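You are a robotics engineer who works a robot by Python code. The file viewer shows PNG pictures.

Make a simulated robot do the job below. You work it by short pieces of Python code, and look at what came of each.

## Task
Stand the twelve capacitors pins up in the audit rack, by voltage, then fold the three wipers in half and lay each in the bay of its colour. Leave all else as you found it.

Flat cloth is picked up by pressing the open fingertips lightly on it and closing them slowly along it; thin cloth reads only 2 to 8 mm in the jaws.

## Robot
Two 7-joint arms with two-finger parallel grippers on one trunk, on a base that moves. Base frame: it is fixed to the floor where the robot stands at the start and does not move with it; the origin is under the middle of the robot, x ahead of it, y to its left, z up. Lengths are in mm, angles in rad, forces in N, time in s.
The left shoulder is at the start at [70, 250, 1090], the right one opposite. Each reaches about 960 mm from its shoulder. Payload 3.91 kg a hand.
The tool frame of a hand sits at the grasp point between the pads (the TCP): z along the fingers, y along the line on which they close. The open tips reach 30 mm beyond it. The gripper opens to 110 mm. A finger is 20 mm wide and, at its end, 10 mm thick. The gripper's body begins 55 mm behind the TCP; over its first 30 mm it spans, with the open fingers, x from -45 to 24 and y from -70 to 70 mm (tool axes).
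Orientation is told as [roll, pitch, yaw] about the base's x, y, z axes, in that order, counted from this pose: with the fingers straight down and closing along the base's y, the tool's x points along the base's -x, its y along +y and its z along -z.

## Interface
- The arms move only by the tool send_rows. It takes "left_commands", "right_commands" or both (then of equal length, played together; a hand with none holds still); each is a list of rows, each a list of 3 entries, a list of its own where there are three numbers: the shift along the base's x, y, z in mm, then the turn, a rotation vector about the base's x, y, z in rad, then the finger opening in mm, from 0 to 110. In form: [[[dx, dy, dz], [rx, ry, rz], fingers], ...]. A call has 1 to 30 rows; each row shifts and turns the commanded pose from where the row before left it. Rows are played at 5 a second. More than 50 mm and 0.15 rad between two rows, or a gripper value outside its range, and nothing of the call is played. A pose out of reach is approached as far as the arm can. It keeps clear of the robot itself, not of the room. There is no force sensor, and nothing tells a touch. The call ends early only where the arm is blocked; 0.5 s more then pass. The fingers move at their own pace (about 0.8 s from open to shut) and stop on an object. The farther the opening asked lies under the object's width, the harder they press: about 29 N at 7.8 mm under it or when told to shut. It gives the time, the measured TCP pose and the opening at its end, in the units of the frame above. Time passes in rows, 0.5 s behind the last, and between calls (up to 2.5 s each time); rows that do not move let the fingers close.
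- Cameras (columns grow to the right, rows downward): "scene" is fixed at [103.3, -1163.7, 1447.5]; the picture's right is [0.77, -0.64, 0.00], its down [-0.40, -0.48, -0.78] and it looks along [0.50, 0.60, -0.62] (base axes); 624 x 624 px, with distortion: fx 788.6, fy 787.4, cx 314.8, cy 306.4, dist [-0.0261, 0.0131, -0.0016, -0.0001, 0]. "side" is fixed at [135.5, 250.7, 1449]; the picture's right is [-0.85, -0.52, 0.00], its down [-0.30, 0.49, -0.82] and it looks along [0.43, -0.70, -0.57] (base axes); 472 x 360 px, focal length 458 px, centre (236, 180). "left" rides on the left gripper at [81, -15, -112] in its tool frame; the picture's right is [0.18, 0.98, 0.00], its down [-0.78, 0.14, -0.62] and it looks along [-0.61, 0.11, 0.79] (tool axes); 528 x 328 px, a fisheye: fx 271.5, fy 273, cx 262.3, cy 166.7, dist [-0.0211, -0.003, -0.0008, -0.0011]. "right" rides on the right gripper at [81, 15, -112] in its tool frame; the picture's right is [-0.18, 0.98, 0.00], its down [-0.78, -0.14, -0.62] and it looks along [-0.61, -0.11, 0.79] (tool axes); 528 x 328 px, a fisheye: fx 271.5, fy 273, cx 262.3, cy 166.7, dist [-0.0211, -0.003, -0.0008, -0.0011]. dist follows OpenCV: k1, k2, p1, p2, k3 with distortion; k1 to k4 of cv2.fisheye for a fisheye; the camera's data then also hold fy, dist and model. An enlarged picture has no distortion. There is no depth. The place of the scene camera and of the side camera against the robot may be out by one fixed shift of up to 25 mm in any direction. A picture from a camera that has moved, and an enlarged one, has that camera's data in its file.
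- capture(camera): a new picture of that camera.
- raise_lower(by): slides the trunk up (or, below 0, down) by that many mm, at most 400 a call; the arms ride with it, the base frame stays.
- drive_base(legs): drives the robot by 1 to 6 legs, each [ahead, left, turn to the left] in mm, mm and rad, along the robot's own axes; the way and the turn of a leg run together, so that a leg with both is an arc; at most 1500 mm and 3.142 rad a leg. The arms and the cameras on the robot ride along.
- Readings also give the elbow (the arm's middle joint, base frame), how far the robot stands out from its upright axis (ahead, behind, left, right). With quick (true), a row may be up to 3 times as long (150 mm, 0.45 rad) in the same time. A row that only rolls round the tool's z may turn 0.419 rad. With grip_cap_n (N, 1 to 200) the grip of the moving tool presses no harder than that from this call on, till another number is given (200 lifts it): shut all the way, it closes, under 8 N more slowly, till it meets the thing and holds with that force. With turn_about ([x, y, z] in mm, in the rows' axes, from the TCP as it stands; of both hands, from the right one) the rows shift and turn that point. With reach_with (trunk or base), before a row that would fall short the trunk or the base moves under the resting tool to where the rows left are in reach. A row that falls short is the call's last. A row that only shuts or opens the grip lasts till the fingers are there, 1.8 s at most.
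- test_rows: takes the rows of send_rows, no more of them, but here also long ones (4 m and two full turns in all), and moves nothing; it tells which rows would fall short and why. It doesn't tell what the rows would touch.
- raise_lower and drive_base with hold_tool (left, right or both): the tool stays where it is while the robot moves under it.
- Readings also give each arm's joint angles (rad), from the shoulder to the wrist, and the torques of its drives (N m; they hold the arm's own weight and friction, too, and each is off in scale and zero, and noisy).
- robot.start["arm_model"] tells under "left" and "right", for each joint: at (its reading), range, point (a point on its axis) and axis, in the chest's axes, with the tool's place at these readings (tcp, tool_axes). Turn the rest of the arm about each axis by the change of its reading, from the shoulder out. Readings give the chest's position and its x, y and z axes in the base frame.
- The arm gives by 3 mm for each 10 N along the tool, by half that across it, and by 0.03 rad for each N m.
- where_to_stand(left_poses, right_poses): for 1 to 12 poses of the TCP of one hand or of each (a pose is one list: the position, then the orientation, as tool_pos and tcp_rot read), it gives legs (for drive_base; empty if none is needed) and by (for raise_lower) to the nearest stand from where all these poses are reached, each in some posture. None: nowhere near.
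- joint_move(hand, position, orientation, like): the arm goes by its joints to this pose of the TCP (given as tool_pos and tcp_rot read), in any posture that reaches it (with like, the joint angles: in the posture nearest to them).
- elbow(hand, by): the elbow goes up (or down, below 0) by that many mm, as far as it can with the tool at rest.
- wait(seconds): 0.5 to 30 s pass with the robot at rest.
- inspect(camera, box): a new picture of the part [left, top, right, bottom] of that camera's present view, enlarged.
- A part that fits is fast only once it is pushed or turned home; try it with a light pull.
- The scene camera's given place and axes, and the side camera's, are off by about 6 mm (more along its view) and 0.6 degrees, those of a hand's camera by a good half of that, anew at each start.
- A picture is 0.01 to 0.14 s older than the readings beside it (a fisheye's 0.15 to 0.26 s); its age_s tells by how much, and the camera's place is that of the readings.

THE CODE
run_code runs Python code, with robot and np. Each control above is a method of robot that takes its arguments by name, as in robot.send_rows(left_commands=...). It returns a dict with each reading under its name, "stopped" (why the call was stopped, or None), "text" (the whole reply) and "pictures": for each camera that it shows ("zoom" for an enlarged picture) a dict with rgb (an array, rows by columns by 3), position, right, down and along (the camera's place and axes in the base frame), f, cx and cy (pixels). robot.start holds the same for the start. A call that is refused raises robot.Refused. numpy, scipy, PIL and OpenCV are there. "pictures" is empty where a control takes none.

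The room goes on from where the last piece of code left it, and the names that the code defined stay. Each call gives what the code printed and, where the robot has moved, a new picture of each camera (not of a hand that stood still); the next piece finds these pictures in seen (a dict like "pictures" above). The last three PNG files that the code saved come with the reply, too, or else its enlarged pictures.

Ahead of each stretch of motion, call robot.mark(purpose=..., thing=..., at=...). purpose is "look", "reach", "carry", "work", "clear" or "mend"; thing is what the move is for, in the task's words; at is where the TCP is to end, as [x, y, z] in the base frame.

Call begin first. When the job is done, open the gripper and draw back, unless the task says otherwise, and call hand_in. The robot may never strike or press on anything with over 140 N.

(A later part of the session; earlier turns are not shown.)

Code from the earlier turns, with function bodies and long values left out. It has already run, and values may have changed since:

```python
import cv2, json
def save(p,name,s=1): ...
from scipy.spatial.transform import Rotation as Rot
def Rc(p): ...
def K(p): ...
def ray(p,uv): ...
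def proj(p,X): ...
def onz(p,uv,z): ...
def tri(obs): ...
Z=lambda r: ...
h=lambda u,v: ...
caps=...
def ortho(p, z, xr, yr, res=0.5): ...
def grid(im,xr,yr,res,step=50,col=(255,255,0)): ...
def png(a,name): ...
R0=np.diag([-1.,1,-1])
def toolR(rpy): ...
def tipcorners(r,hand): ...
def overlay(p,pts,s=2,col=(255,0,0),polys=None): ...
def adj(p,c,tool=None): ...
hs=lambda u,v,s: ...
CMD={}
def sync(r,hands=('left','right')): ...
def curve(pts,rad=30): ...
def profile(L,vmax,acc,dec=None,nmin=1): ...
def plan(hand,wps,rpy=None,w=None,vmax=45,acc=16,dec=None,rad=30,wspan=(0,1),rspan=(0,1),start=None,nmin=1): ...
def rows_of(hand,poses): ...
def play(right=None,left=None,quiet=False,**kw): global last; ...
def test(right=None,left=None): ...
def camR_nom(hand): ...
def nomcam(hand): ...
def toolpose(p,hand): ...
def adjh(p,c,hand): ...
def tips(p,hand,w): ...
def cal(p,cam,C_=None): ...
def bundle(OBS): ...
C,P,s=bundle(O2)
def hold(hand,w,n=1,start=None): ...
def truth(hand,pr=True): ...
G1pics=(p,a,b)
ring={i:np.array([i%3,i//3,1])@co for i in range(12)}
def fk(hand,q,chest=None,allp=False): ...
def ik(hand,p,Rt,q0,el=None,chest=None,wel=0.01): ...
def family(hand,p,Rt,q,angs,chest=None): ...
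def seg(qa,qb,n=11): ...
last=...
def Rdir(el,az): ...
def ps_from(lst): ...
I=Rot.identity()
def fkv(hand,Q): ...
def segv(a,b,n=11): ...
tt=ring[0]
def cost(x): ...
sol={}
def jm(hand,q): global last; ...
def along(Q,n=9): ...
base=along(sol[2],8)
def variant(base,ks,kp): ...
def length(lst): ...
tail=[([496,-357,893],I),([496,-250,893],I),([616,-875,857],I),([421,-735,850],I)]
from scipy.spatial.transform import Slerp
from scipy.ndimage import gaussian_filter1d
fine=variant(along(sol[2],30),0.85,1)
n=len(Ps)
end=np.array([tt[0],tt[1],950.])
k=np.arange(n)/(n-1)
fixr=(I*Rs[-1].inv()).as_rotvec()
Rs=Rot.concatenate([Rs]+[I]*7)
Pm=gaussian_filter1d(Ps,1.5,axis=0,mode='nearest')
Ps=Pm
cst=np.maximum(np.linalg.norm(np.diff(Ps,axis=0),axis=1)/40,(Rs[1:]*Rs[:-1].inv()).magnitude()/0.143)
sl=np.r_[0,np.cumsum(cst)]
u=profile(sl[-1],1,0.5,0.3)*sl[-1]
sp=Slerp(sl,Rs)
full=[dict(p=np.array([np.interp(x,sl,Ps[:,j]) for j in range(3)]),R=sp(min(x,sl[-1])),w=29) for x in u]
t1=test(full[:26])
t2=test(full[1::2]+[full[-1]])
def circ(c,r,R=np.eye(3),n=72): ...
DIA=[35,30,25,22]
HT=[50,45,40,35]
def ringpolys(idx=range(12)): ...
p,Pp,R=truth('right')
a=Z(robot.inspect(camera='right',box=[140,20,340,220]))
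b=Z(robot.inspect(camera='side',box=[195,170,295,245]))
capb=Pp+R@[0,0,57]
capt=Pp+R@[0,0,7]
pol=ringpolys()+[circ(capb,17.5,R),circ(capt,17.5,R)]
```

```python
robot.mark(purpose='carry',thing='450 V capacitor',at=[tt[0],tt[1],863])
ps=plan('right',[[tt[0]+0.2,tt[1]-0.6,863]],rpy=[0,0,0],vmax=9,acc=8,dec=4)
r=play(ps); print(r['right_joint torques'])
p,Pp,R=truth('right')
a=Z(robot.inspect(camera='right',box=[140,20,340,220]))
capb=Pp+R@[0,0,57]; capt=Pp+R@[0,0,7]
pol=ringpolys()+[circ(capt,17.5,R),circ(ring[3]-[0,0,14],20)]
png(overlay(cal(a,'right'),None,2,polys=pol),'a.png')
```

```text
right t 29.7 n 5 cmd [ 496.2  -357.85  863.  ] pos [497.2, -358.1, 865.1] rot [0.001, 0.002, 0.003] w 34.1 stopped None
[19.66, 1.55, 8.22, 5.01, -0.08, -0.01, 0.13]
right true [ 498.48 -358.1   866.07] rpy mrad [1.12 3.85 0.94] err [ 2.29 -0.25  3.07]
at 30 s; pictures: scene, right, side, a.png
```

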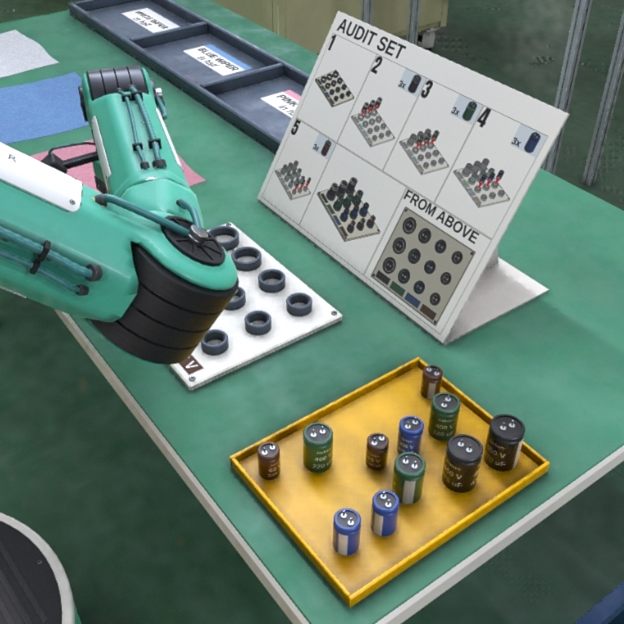

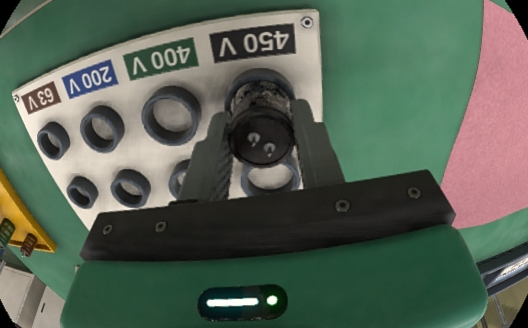

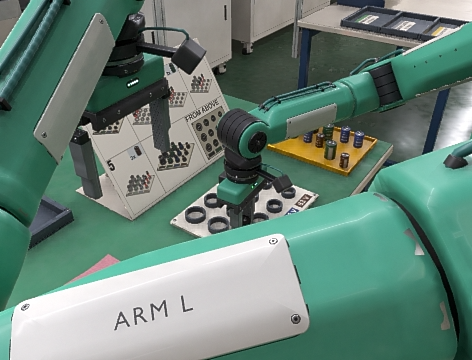

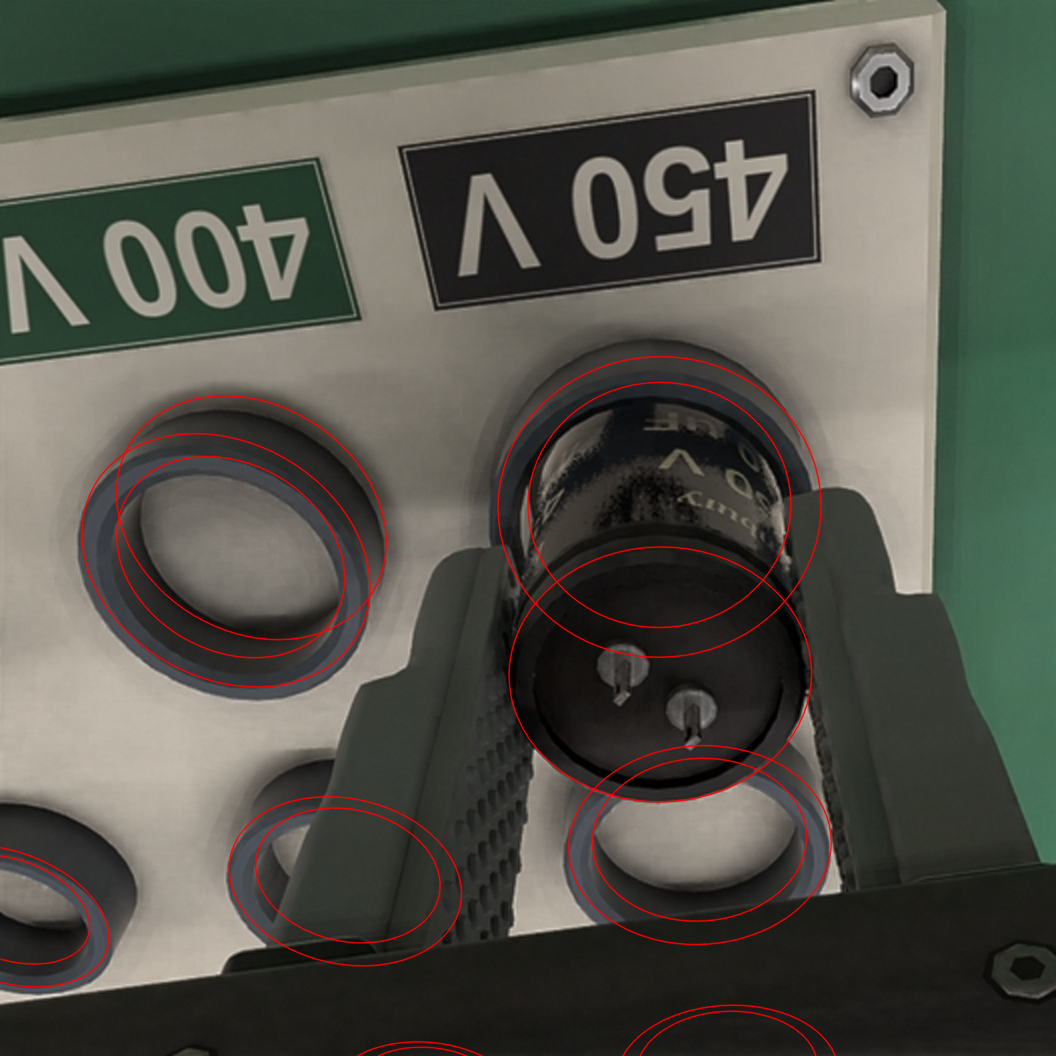

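```python
E0=np.array([0.5,0.5,1.5])
def cmdcam(p,hand):
    A,t=nomcam(hand); R=CMD[hand]['R'].as_matrix()@R0; q=dict(p)
    q['position']=CMD[hand]['p']+E0+R@t; M=A@R.T; q['right'],q['down'],q['along']=M
    return cal(q,hand)
def steps(L,up,down,vmax=46):
    n=2
    while True:
        v=np.array([min(vmax,up[k] if k<len(up) else vmax,down[n-1-k] if n-1-k<len(down) else vmax) for k in range(n)],float)
        if v.sum()>=L: return np.cumsum(v)/v.sum()
        n+=1
def arcmove(tgt,zh,w=None,up=(8,20,32),down=(3,5,8,12,18,26,36),rad=(28,28)):
    c=CMD['right']; cv=curve([c['p'],[c['p'][0],c['p'][1],zh],[tgt[0],tgt[1],zh],tgt],rad)
    sl=np.r_[0,np.cumsum(np.linalg.norm(np.diff(cv,axis=0),axis=1))]; w=c['w'] if w is None else w
    return [dict(p=np.array([np.interp(u*sl[-1],sl,cv[:,j]) for j in range(3)]),R=I,w=c['w']+(w-c['w'])*np.clip((u-0.3)/0.3,0,1)) for u in steps(sl[-1],up,down)]
KIND={'K':0,'G':1,'B':2,'R':3}; NAME=['450 V capacitor','400 V capacitor','200 V capacitor','63 V capacitor']; GZ=[857,854,851,849]
held=dict(k=0)
def release():
    k=held['k']; robot.mark(purpose='clear',thing=NAME[k],at=CMD['right']['p'].tolist())
    play(hold('right',DIA[k]+12),quiet=True)
def fetch(n,zh=932):
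    k=KIND[n[0]]; g=np.array([P[n][0],P[n][1],GZ[k]])
    ps=arcmove(g,zh,w=DIA[k]+12,down=(4,9,15,24,35)); tx=test(ps)
    assert 'every row' in tx,tx
    robot.mark(purpose='reach',thing=NAME[k],at=g.tolist())
    play(ps); play(hold('right',DIA[k]-6)); held['k']=k; held['n']=n
def look_hand(name,extra=[],s=1.5):
    k=held['k']; a=Z(robot.inspect(camera='right',box=[170,40,350,220])); c=CMD['right']['p']+E0
    top=c-[0,0,GZ[k]+1.5-801-HT[k]]
    png(overlay(cmdcam(a,'right'),[top],s,polys=[circ(top,DIA[k]/2)]+extra),name); return a
release(); fetch('K2')
a=look_hand('a.png',[circ(P[n],DIA[KIND[n[0]]]/2) for n in caps if n not in('K1','K2')])
print(last['right_joint angles'],last['right_elbow'])
b=Z(robot.inspect(camera='side',box=[185,170,305,260])); png(overlay(cal(b,'side'),None,2,polys=[circ(ring[0]+[0,0,36],17.5)]),'b.png')
```

```text
right t 35.0 n 19 cmd [ 562.98 -865.66  857.  ] pos [563.5, -865.8, 859.0] rot [0.003, 0.004, 0.003] w 46.9 stopped None
right t 35.9 n 1 cmd [ 562.98 -865.66  857.  ] pos [561.7, -865.4, 859.6] rot [-0.002, 0.0, 0.002] w 33.7 stopped None
[0.789, 1.129, -1.065, 1.288, 1.325, -1.274, 0.106] [205.5, -882.5, 1165.5]
at 36 s; pictures: scene, right, side, a.png, b.png
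```

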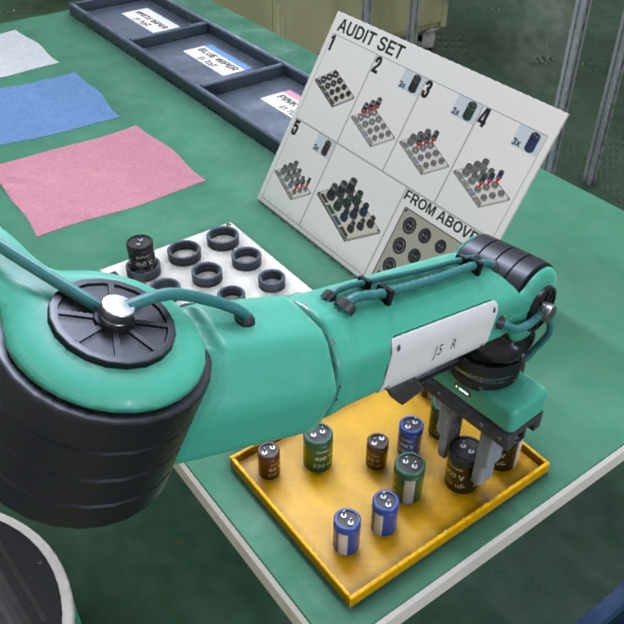

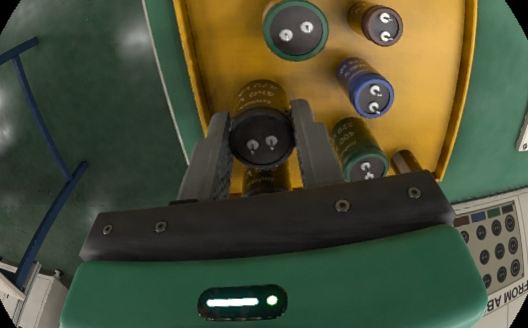

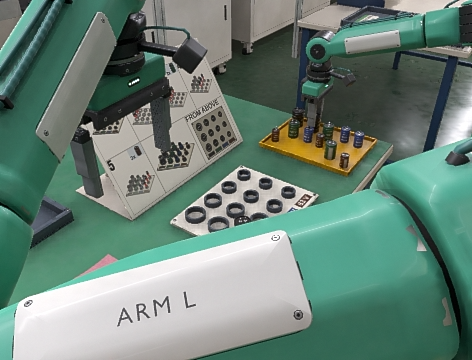

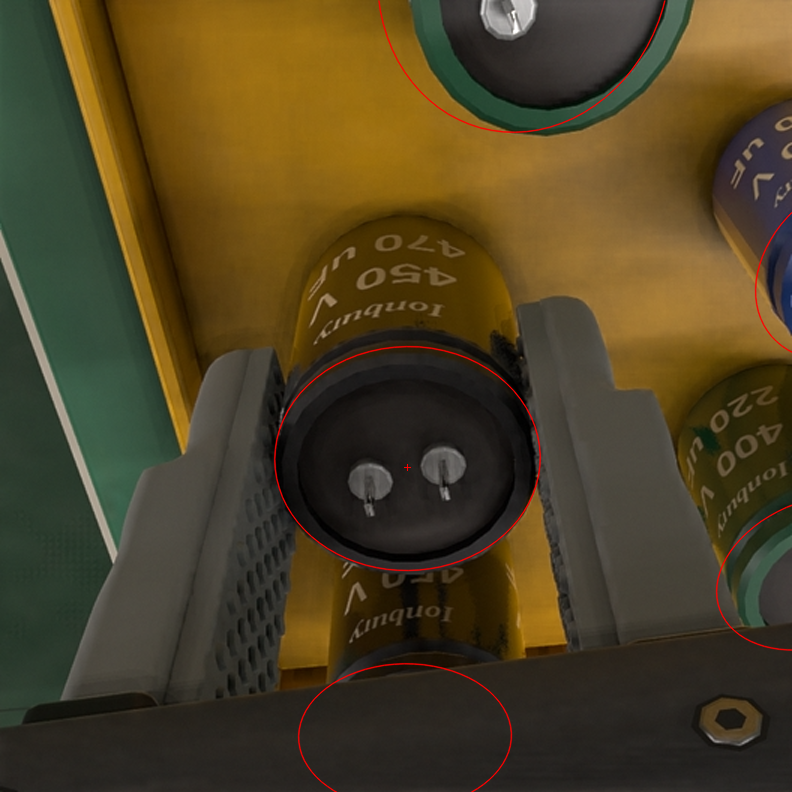

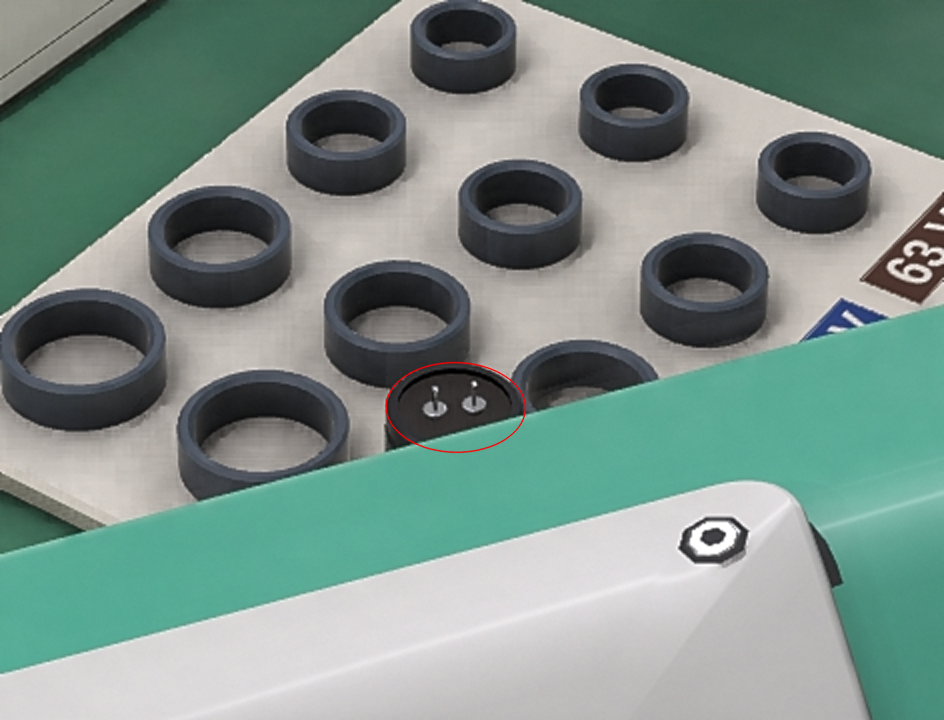

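```python
p,Pp,R=truth('right')
b=Z(robot.inspect(camera='scene',box=[385,395,525,535]))
Tc=np.array([CMD['right']['p']+E0+R0@np.array([sx*10,sy*(17+t),30]) for sy in(-1,1) for (sx,t) in[(-1,0),(1,0),(1,10),(-1,10)]])
pol=[circ(P[n],DIA[KIND[n[0]]]/2) for n in caps if n!='K1']
png(overlay(cal(b,'scene'),Tc,1.5,polys=pol),'a.png')
png(overlay(cmdcam(p,'right'),None,2.5,polys=pol+ringpolys()),'b.png')
sv=dict(CMD['right']); CMD['right']=dict(p=np.array([564.4,-748.7,857.]),R=I,w=29)
png(overlay(cmdcam(G1pics[0],'right'),None,2.5,polys=pol+ringpolys()),'c.png'); CMD['right']=sv
```

```text
right true [ 562.76 -867.22  859.56] rpy mrad [-2.21 -0.31  1.61] err [-0.23 -1.56  2.56]
at 36 s; pictures: a.png, b.png, c.png
```

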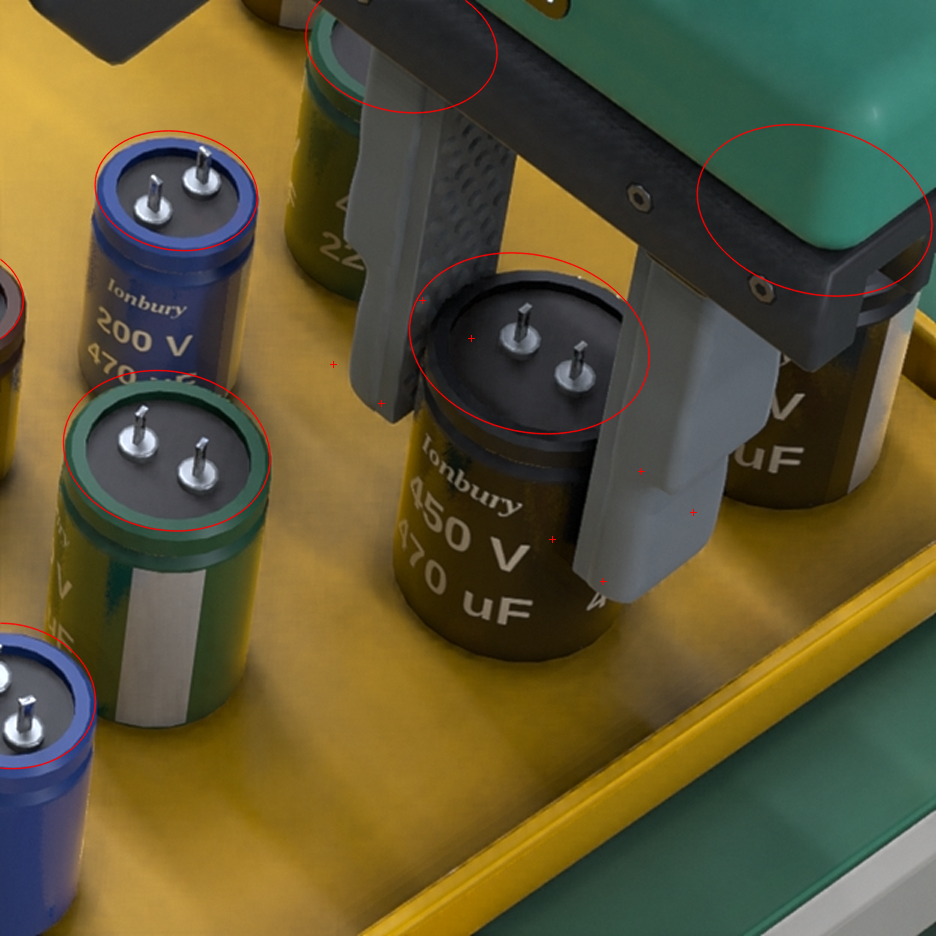

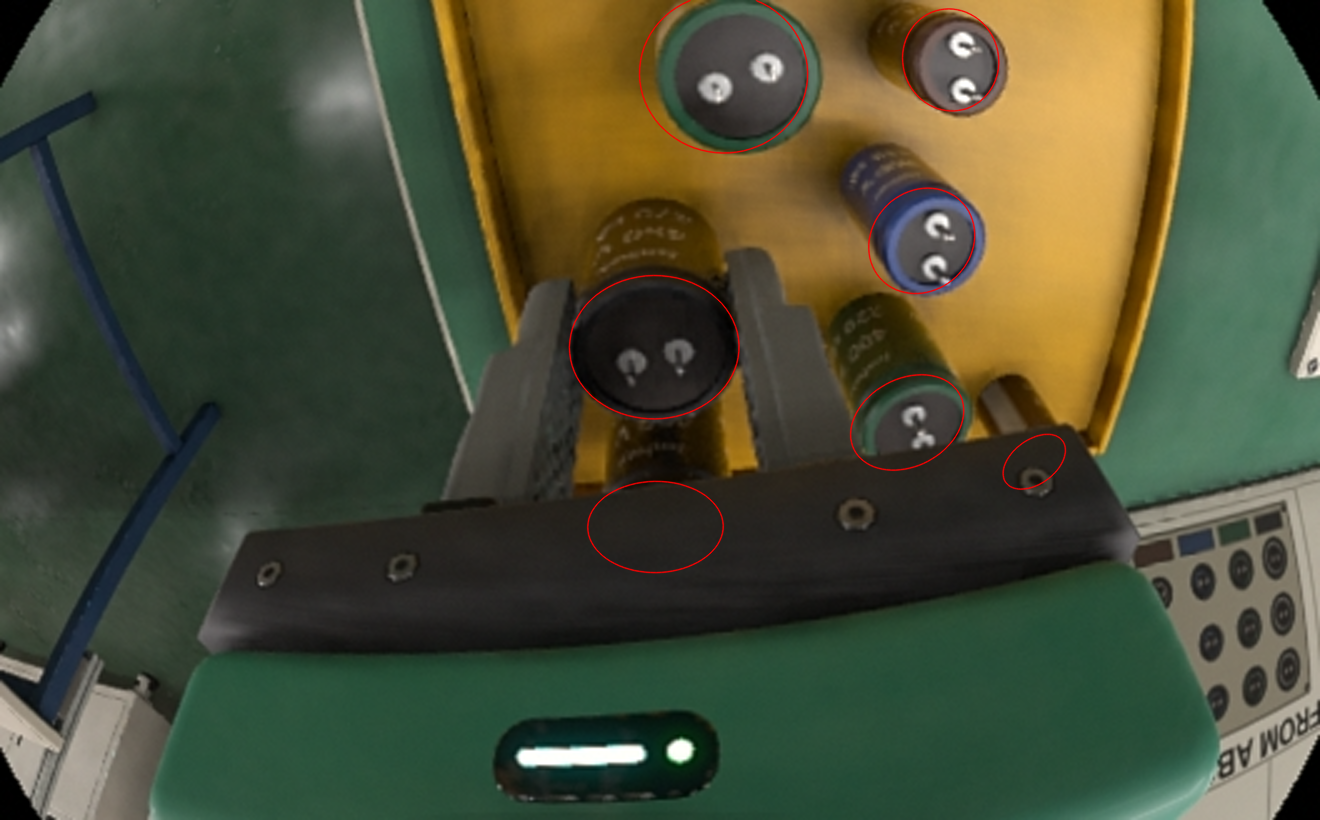

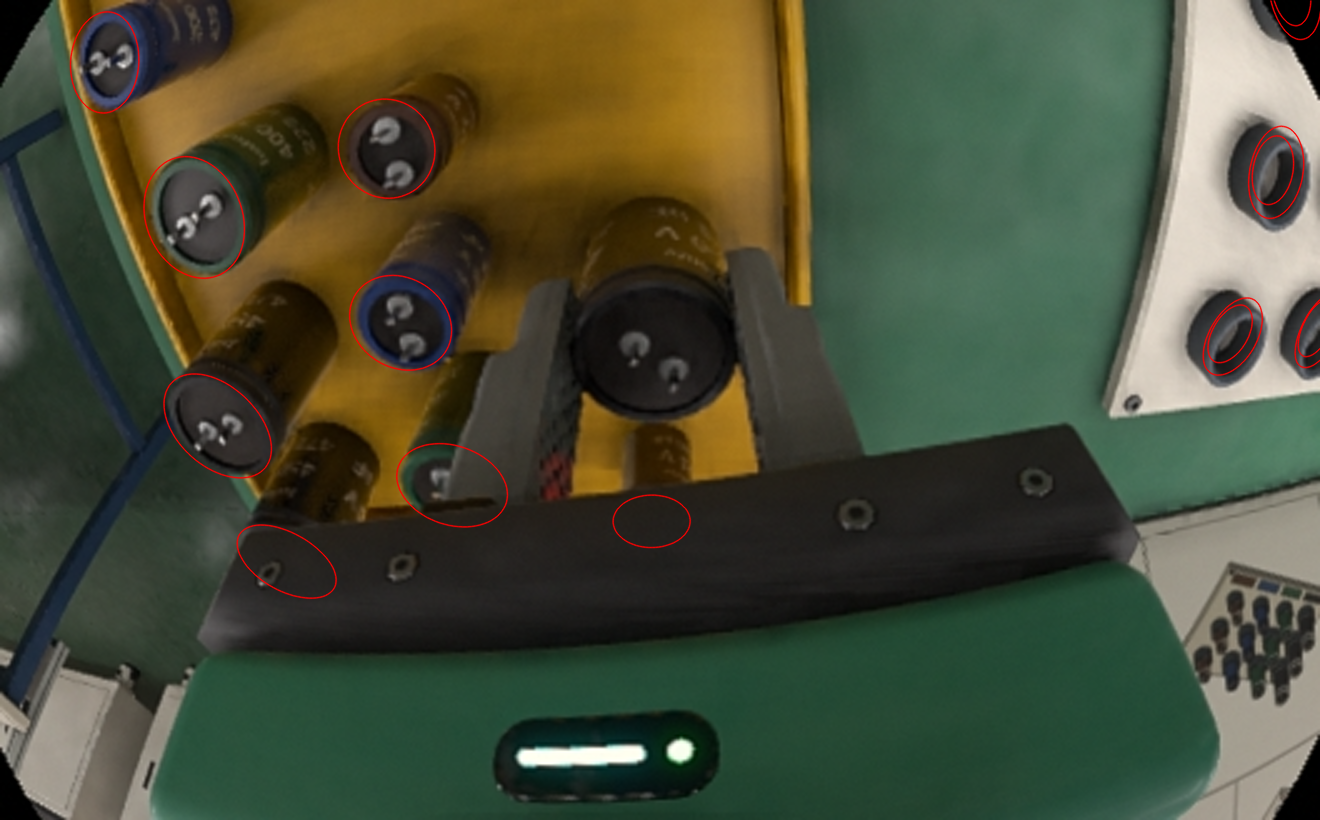

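```python
from scipy.ndimage import map_coordinates, gaussian_filter
from scipy.optimize import minimize
filled={0}
def fit_rings(a,target):
    # returns where the rings really are, against the model, in the commanded frame
    q=cmdcam(a,'right'); g=gaussian_filter(np.log(np.asarray(a['rgb'],float).mean(2)+20),1.0); cam=q['position']
    pts=[];nrm=[]
    for i in range(12):
        if np.linalg.norm(ring[i]-ring[target])>135: continue
        for an in np.linspace(0,2*np.pi,90,endpoint=False):
            n=np.array([np.cos(an),np.sin(an),0]); X=ring[i]+n*(DIA[i//3]/2+5); v=cam-X; f=n[:2]@v[:2]/np.linalg.norm(v[:2])
            if f>0.2: pts.append(X-[0,0,14]); nrm.append(n)
            elif f<-0.2 and i not in filled: pts.append(X); nrm.append(n)
    pts=np.array(pts); nrm=np.array(nrm)
    Rt=CMD['right']['R'].as_matrix()@R0; c=CMD['right']['p']+E0; k=held['k']; w=DIA[k]/2
    mask=np.zeros(g.shape,np.uint8)
    def hull(X): cv2.fillConvexPoly(mask,cv2.convexHull(np.round(proj(q,X)).astype(np.int32)),1)
    hull([c+Rt@np.array([x,y,z]) for x in(-13,13) for y in(-w-18,w+18) for z in(-50,32)])
    hull(np.r_[circ(c-[0,0,GZ[k]-800+2],w+1.5),circ(c,w+1.5)])
    hull([c+Rt@np.array([x,y,-53]) for x in(-45,27) for y in(-75,75)])
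    for i in filled: hull(np.r_[circ(ring[i]+[0,0,HT[i//3]-14],DIA[i//3]/2+2),circ(ring[i]+[0,0,3],DIA[i//3]/2)])
    uv=proj(q,pts); ok=(uv>8).all(1)&(uv[:,0]<g.shape[1]-8)&(uv[:,1]<g.shape[0]-8)
    ok[ok]=mask[uv[ok,1].astype(int),uv[ok,0].astype(int)]==0
    pts,nrm=pts[ok],nrm[ok]
    def score(d):
        o=proj(q,pts+d+nrm*0.5); i_=proj(q,pts+d-nrm*0.5)
        return -np.clip(map_coordinates(g,o[:,::-1].T,order=1,mode='nearest')-map_coordinates(g,i_[:,::-1].T,order=1,mode='nearest'),0,1).mean()
    b=min(((score(np.array([x,y,0.])),x,y) for x in np.arange(-5,5.1,.5) for y in np.arange(-5,5.1,.5)))
    s=minimize(lambda d:score(d)+0.002*d[2]**2,[b[1],b[2],0],method='Nelder-Mead',options=dict(initial_simplex=np.array([b[1],b[2],0])+np.r_[np.zeros((1,3)),np.eye(3)*.6],xatol=.02))
    return s.x,-s.fun,pts
def bring(i,zh=945):
    k=held['k']; assert i//3==k
    tg=np.array([ring[i][0]-E0[0],ring[i][1]-E0[1]-0.5,GZ[k]+6+14+8])
    ps=arcmove(tg,zh,down=(4,9,15,24,35)); tx=test(ps); assert 'every row' in tx,tx
    robot.mark(purpose='carry',thing=NAME[k],at=[tg[0],tg[1],GZ[k]+6]); play(ps); held['i']=i
    return survey()
def survey():
    i=held['i']; k=held['k']
    a=Z(robot.inspect(camera='right',box=[130,0,390,230])); d,sc_,pts=fit_rings(a,i); held['d']=d
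    c=CMD['right']['p']+E0; top=c-[0,0,GZ[k]+1.5-801-HT[k]]
    print('rings off by',d,'score',round(sc_,3),'n',len(pts),'ring minus hand',(ring[i]+d-c)[:2])
    png(overlay(cmdcam(a,'right'),[top],2,polys=[circ(top,DIA[k]/2)]+[x+d for x in ringpolys([j for j in range(12) if j not in filled])]),'a.png')
    return a
a=bring(1,950)
p,Pp,R=truth('right')
```

```text
right t 40.8 n 19 cmd [ 557.31 -362.54  885.  ] pos [557.0, -362.8, 887.6] rot [-0.002, 0.0, 0.002] w 33.7 stopped None
rings off by [ 1.55  1.16 -0.86] score 0.277 n 224 ring minus hand [1.55 1.66]
right true [ 556.86 -364.55  888.66] rpy mrad [-2.76  2.2   0.74] err [-0.44 -2.01  3.66]
at 41 s; pictures: scene, right, side, a.png
```

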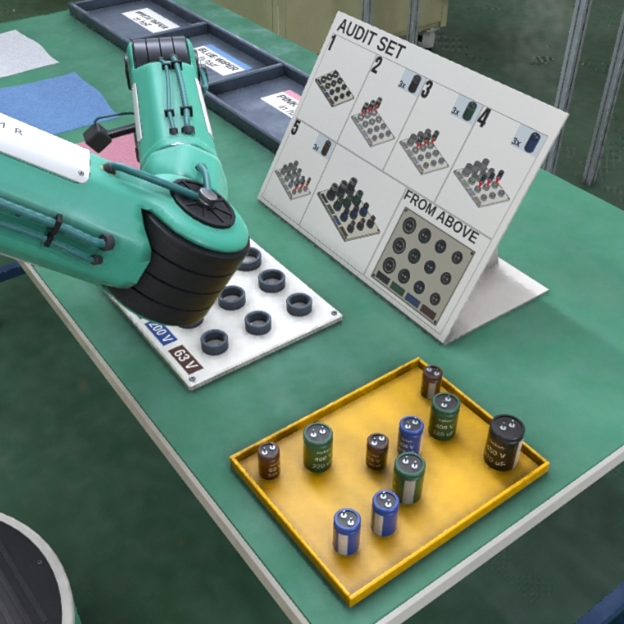

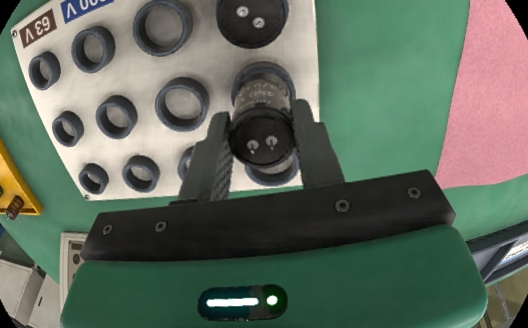

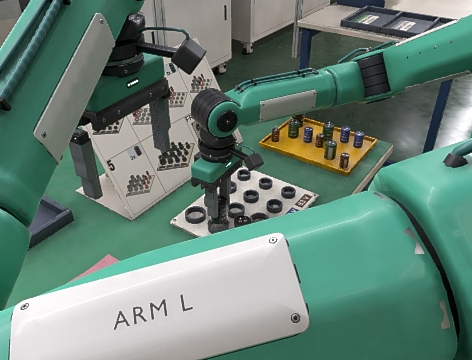

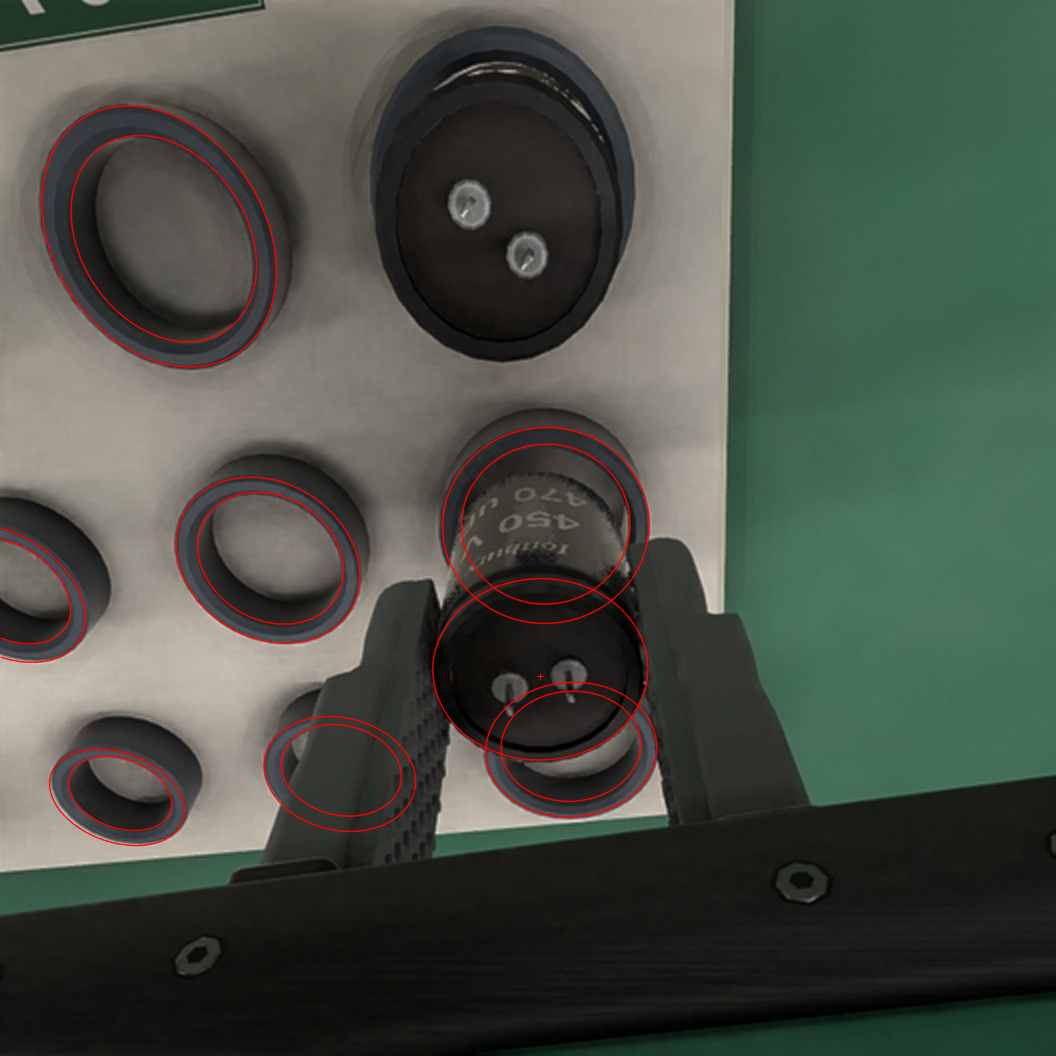

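```python
def insert(inhand=(0,0)):
    i=held['i']; k=held['k']; c=CMD['right']['p']; d=held['d']
    xy=(ring[i]+d-E0)[:2]-np.array(inhand); zf=GZ[k]+6-0.5
    ps=[dict(p=np.r_[c[:2]+(xy-c[:2])*f,c[2]+(zf-c[2])*u],R=I,w=CMD['right']['w']) for f,u in[(0.7,.14),(1,.36),(1,.62),(1,.86),(1,1)]]
    robot.mark(purpose='carry',thing=NAME[k],at=ps[-1]['p'].tolist()); r=play(ps); filled.add(i)
    a=Z(robot.inspect(camera='right',box=[170,40,350,220])); cc=CMD['right']['p']+E0; top=cc-[0,0,GZ[k]+1.5-801-HT[k]]
    png(overlay(cmdcam(a,'right'),[top],1.5,polys=[circ(top,DIA[k]/2)]),'b.png')
    assert r['right_tool_pos'][2]-zf<5.5 and abs(r['right_tcp_rot'][0])<0.02 and abs(r['right_tcp_rot'][1])<0.02,'not seated?'
TB=np.array([0.3,2.0,0])
def fetch(n,zh=932):
    k=KIND[n[0]]; g=np.array([P[n][0],P[n][1],GZ[k]])+TB
    ps=arcmove(g,zh,w=DIA[k]+12,down=(4,9,15,24,35)); tx=test(ps)
    assert 'every row' in tx,tx
    robot.mark(purpose='reach',thing=NAME[k],at=g.tolist())
    play(ps); play(hold('right',DIA[k]-6)); held['k']=k; held['n']=n; gone.add(n)
gone={'K1','K2'}
insert()
```

```text
right t 42.2 n 5 cmd [ 558.86 -360.88  862.5 ] pos [558.8, -360.4, 865.6] rot [-0.004, 0.002, 0.001] w 33.7 stopped None
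at 42 s; pictures: scene, right, side, b.png
```

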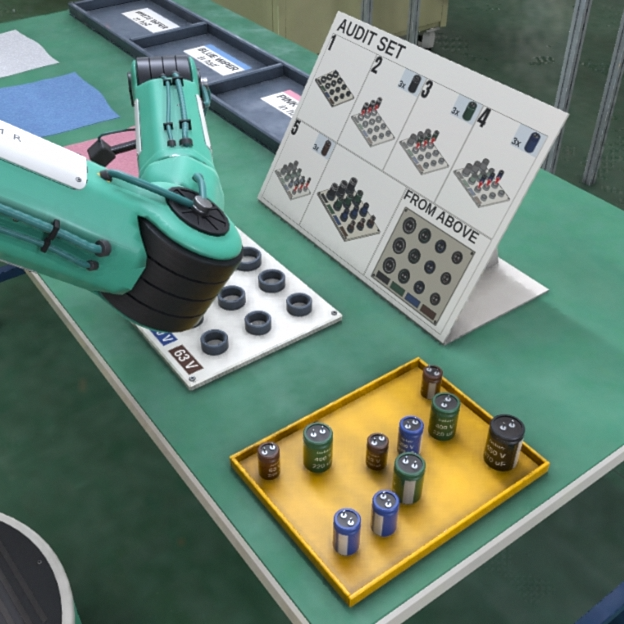

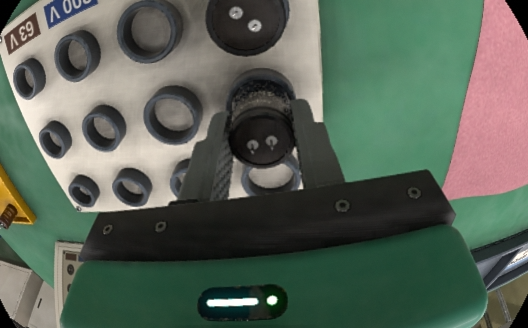

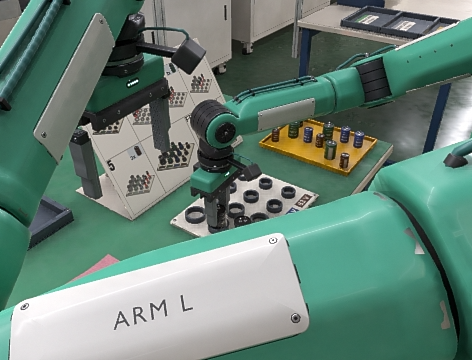

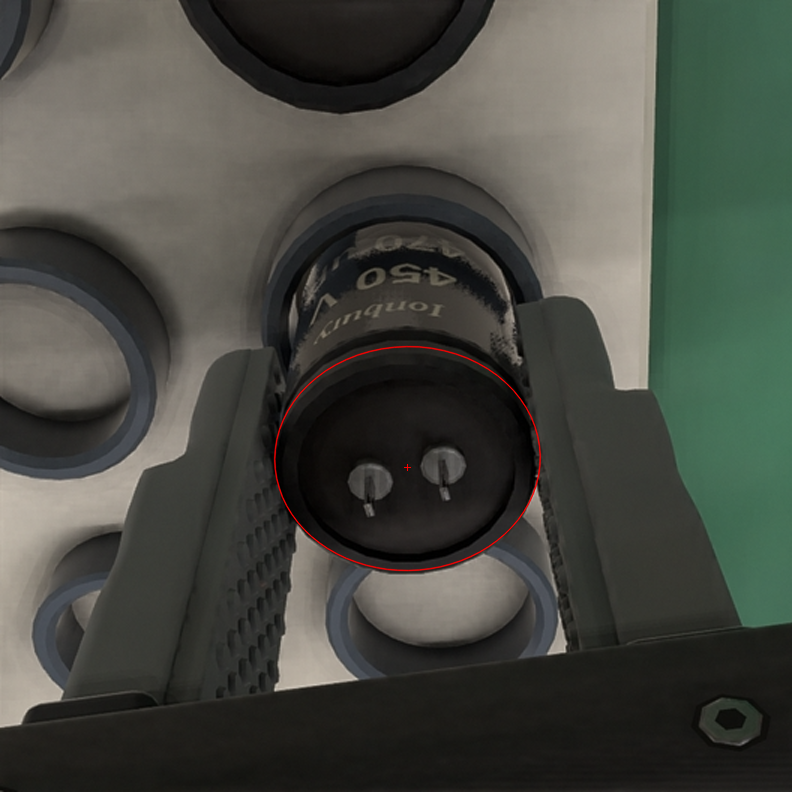

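```python
RB=np.array([0.5,0.3])
def bring(i,zh=945):
    k=held['k']; assert i//3==k
    tg=np.r_[ring[i][:2]+RB,GZ[k]+6+14+8]
    ps=arcmove(tg,zh,down=(4,9,15,24,35)); tx=test(ps); assert 'every row' in tx,tx
    robot.mark(purpose='carry',thing=NAME[k],at=[tg[0],tg[1],GZ[k]+6]); play(ps); held['i']=i
    return survey()
def grip_ok():
    k=held['k']; w=last['right_width']; assert DIA[k]-3.5<w<DIA[k]+1,('width',w)
    look_hand('c.png',[circ(P[n]+TB*0,DIA[KIND[n[0]]]/2) for n in caps if n not in gone])
release(); fetch('K3'); grip_ok(); a=bring(2,950)
```

```text
right t 48.3 n 19 cmd [ 616.94 -873.32  857.  ] pos [617.5, -873.3, 859.0] rot [-0.001, 0.003, 0.002] w 46.9 stopped None
right t 49.2 n 1 cmd [ 616.94 -873.32  857.  ] pos [617.1, -873.1, 858.8] rot [0.001, 0.005, 0.002] w 33.9 stopped None
right t 53.9 n 19 cmd [ 620.12 -365.54  885.  ] pos [620.3, -366.0, 887.8] rot [0.001, 0.005, 0.002] w 33.9 stopped None
rings off by [ 1.77  1.07 -0.99] score 0.276 n 223 ring minus hand [0.77 0.27]
at 54 s; pictures: scene, right, side, c.png, a.png
```

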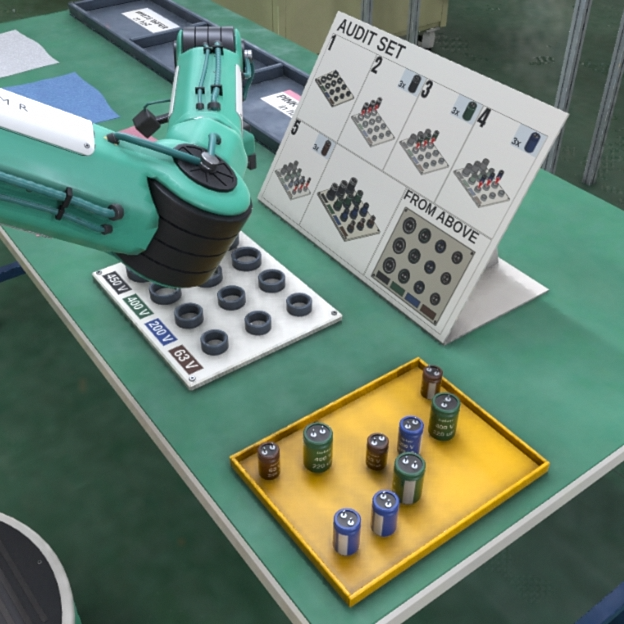

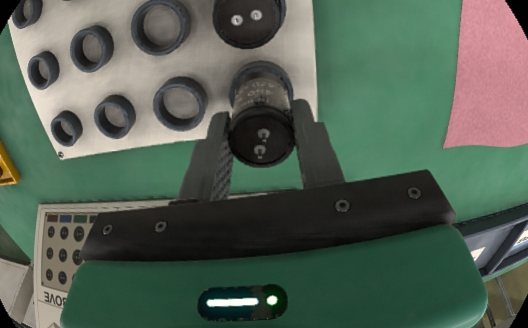

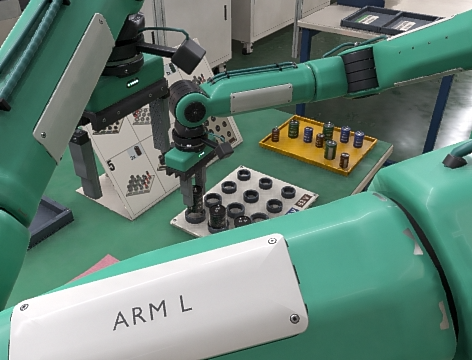

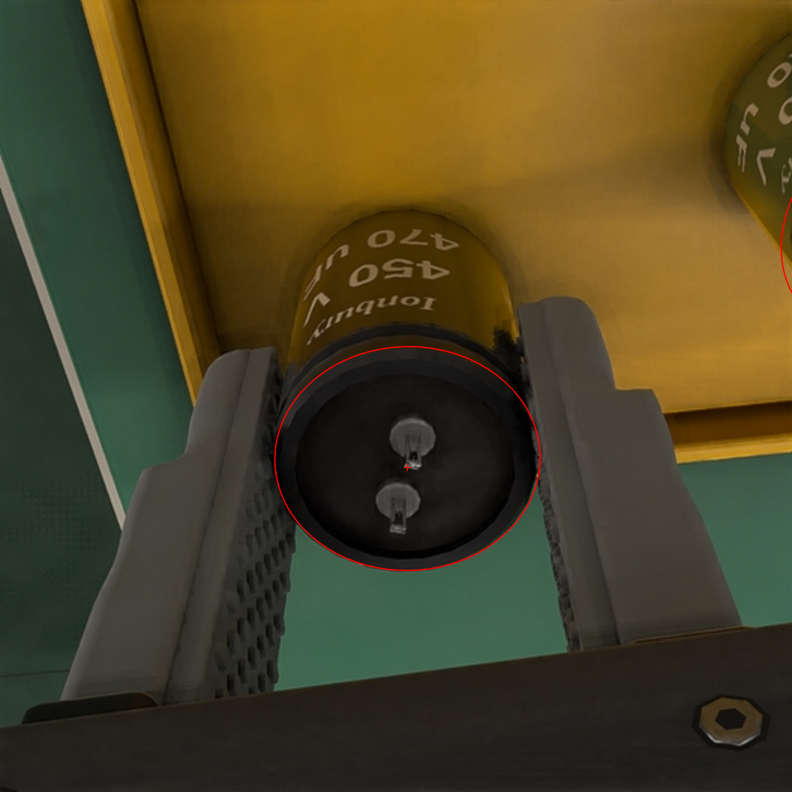

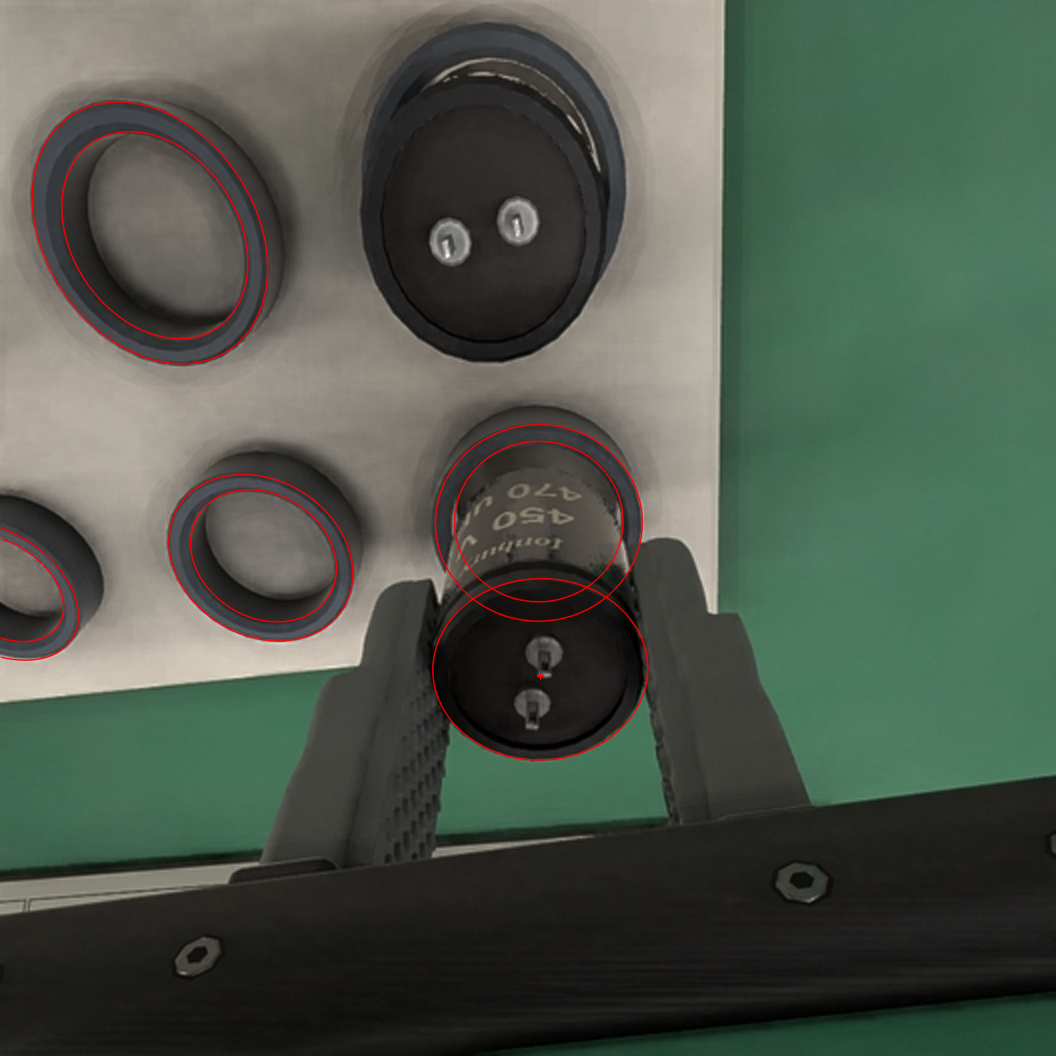

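```python
insert(inhand=(-0.3,0)); RB=np.array([1.0,0.5])
release(); fetch('G1'); grip_ok(); a=bring(3,940)
```

```text
right t 55.2 n 5 cmd [ 621.19 -365.27  862.5 ] pos [621.8, -365.5, 865.9] rot [-0.001, 0.005, 0.002] w 33.9 stopped None
right t 60.4 n 17 cmd [ 467.74 -754.66  854.  ] pos [467.4, -754.0, 857.3] rot [0.004, 0.0, 0.003] w 42.0 stopped None
right t 61.3 n 1 cmd [ 467.74 -754.66  854.  ] pos [467.6, -754.0, 857.7] rot [0.003, 0.002, 0.003] w 28.6 stopped None
right t 64.6 n 15 cmd [ 493.17 -418.8   882.  ] pos [492.4, -417.4, 886.1] rot [0.001, 0.002, 0.003] w 28.6 stopped None
rings off by [ 2.41 -0.02 -4.96] score 0.273 n 194 ring minus hand [ 0.91 -1.02]
at 65 s; pictures: scene, right, side, b.png, c.png, a.png
```

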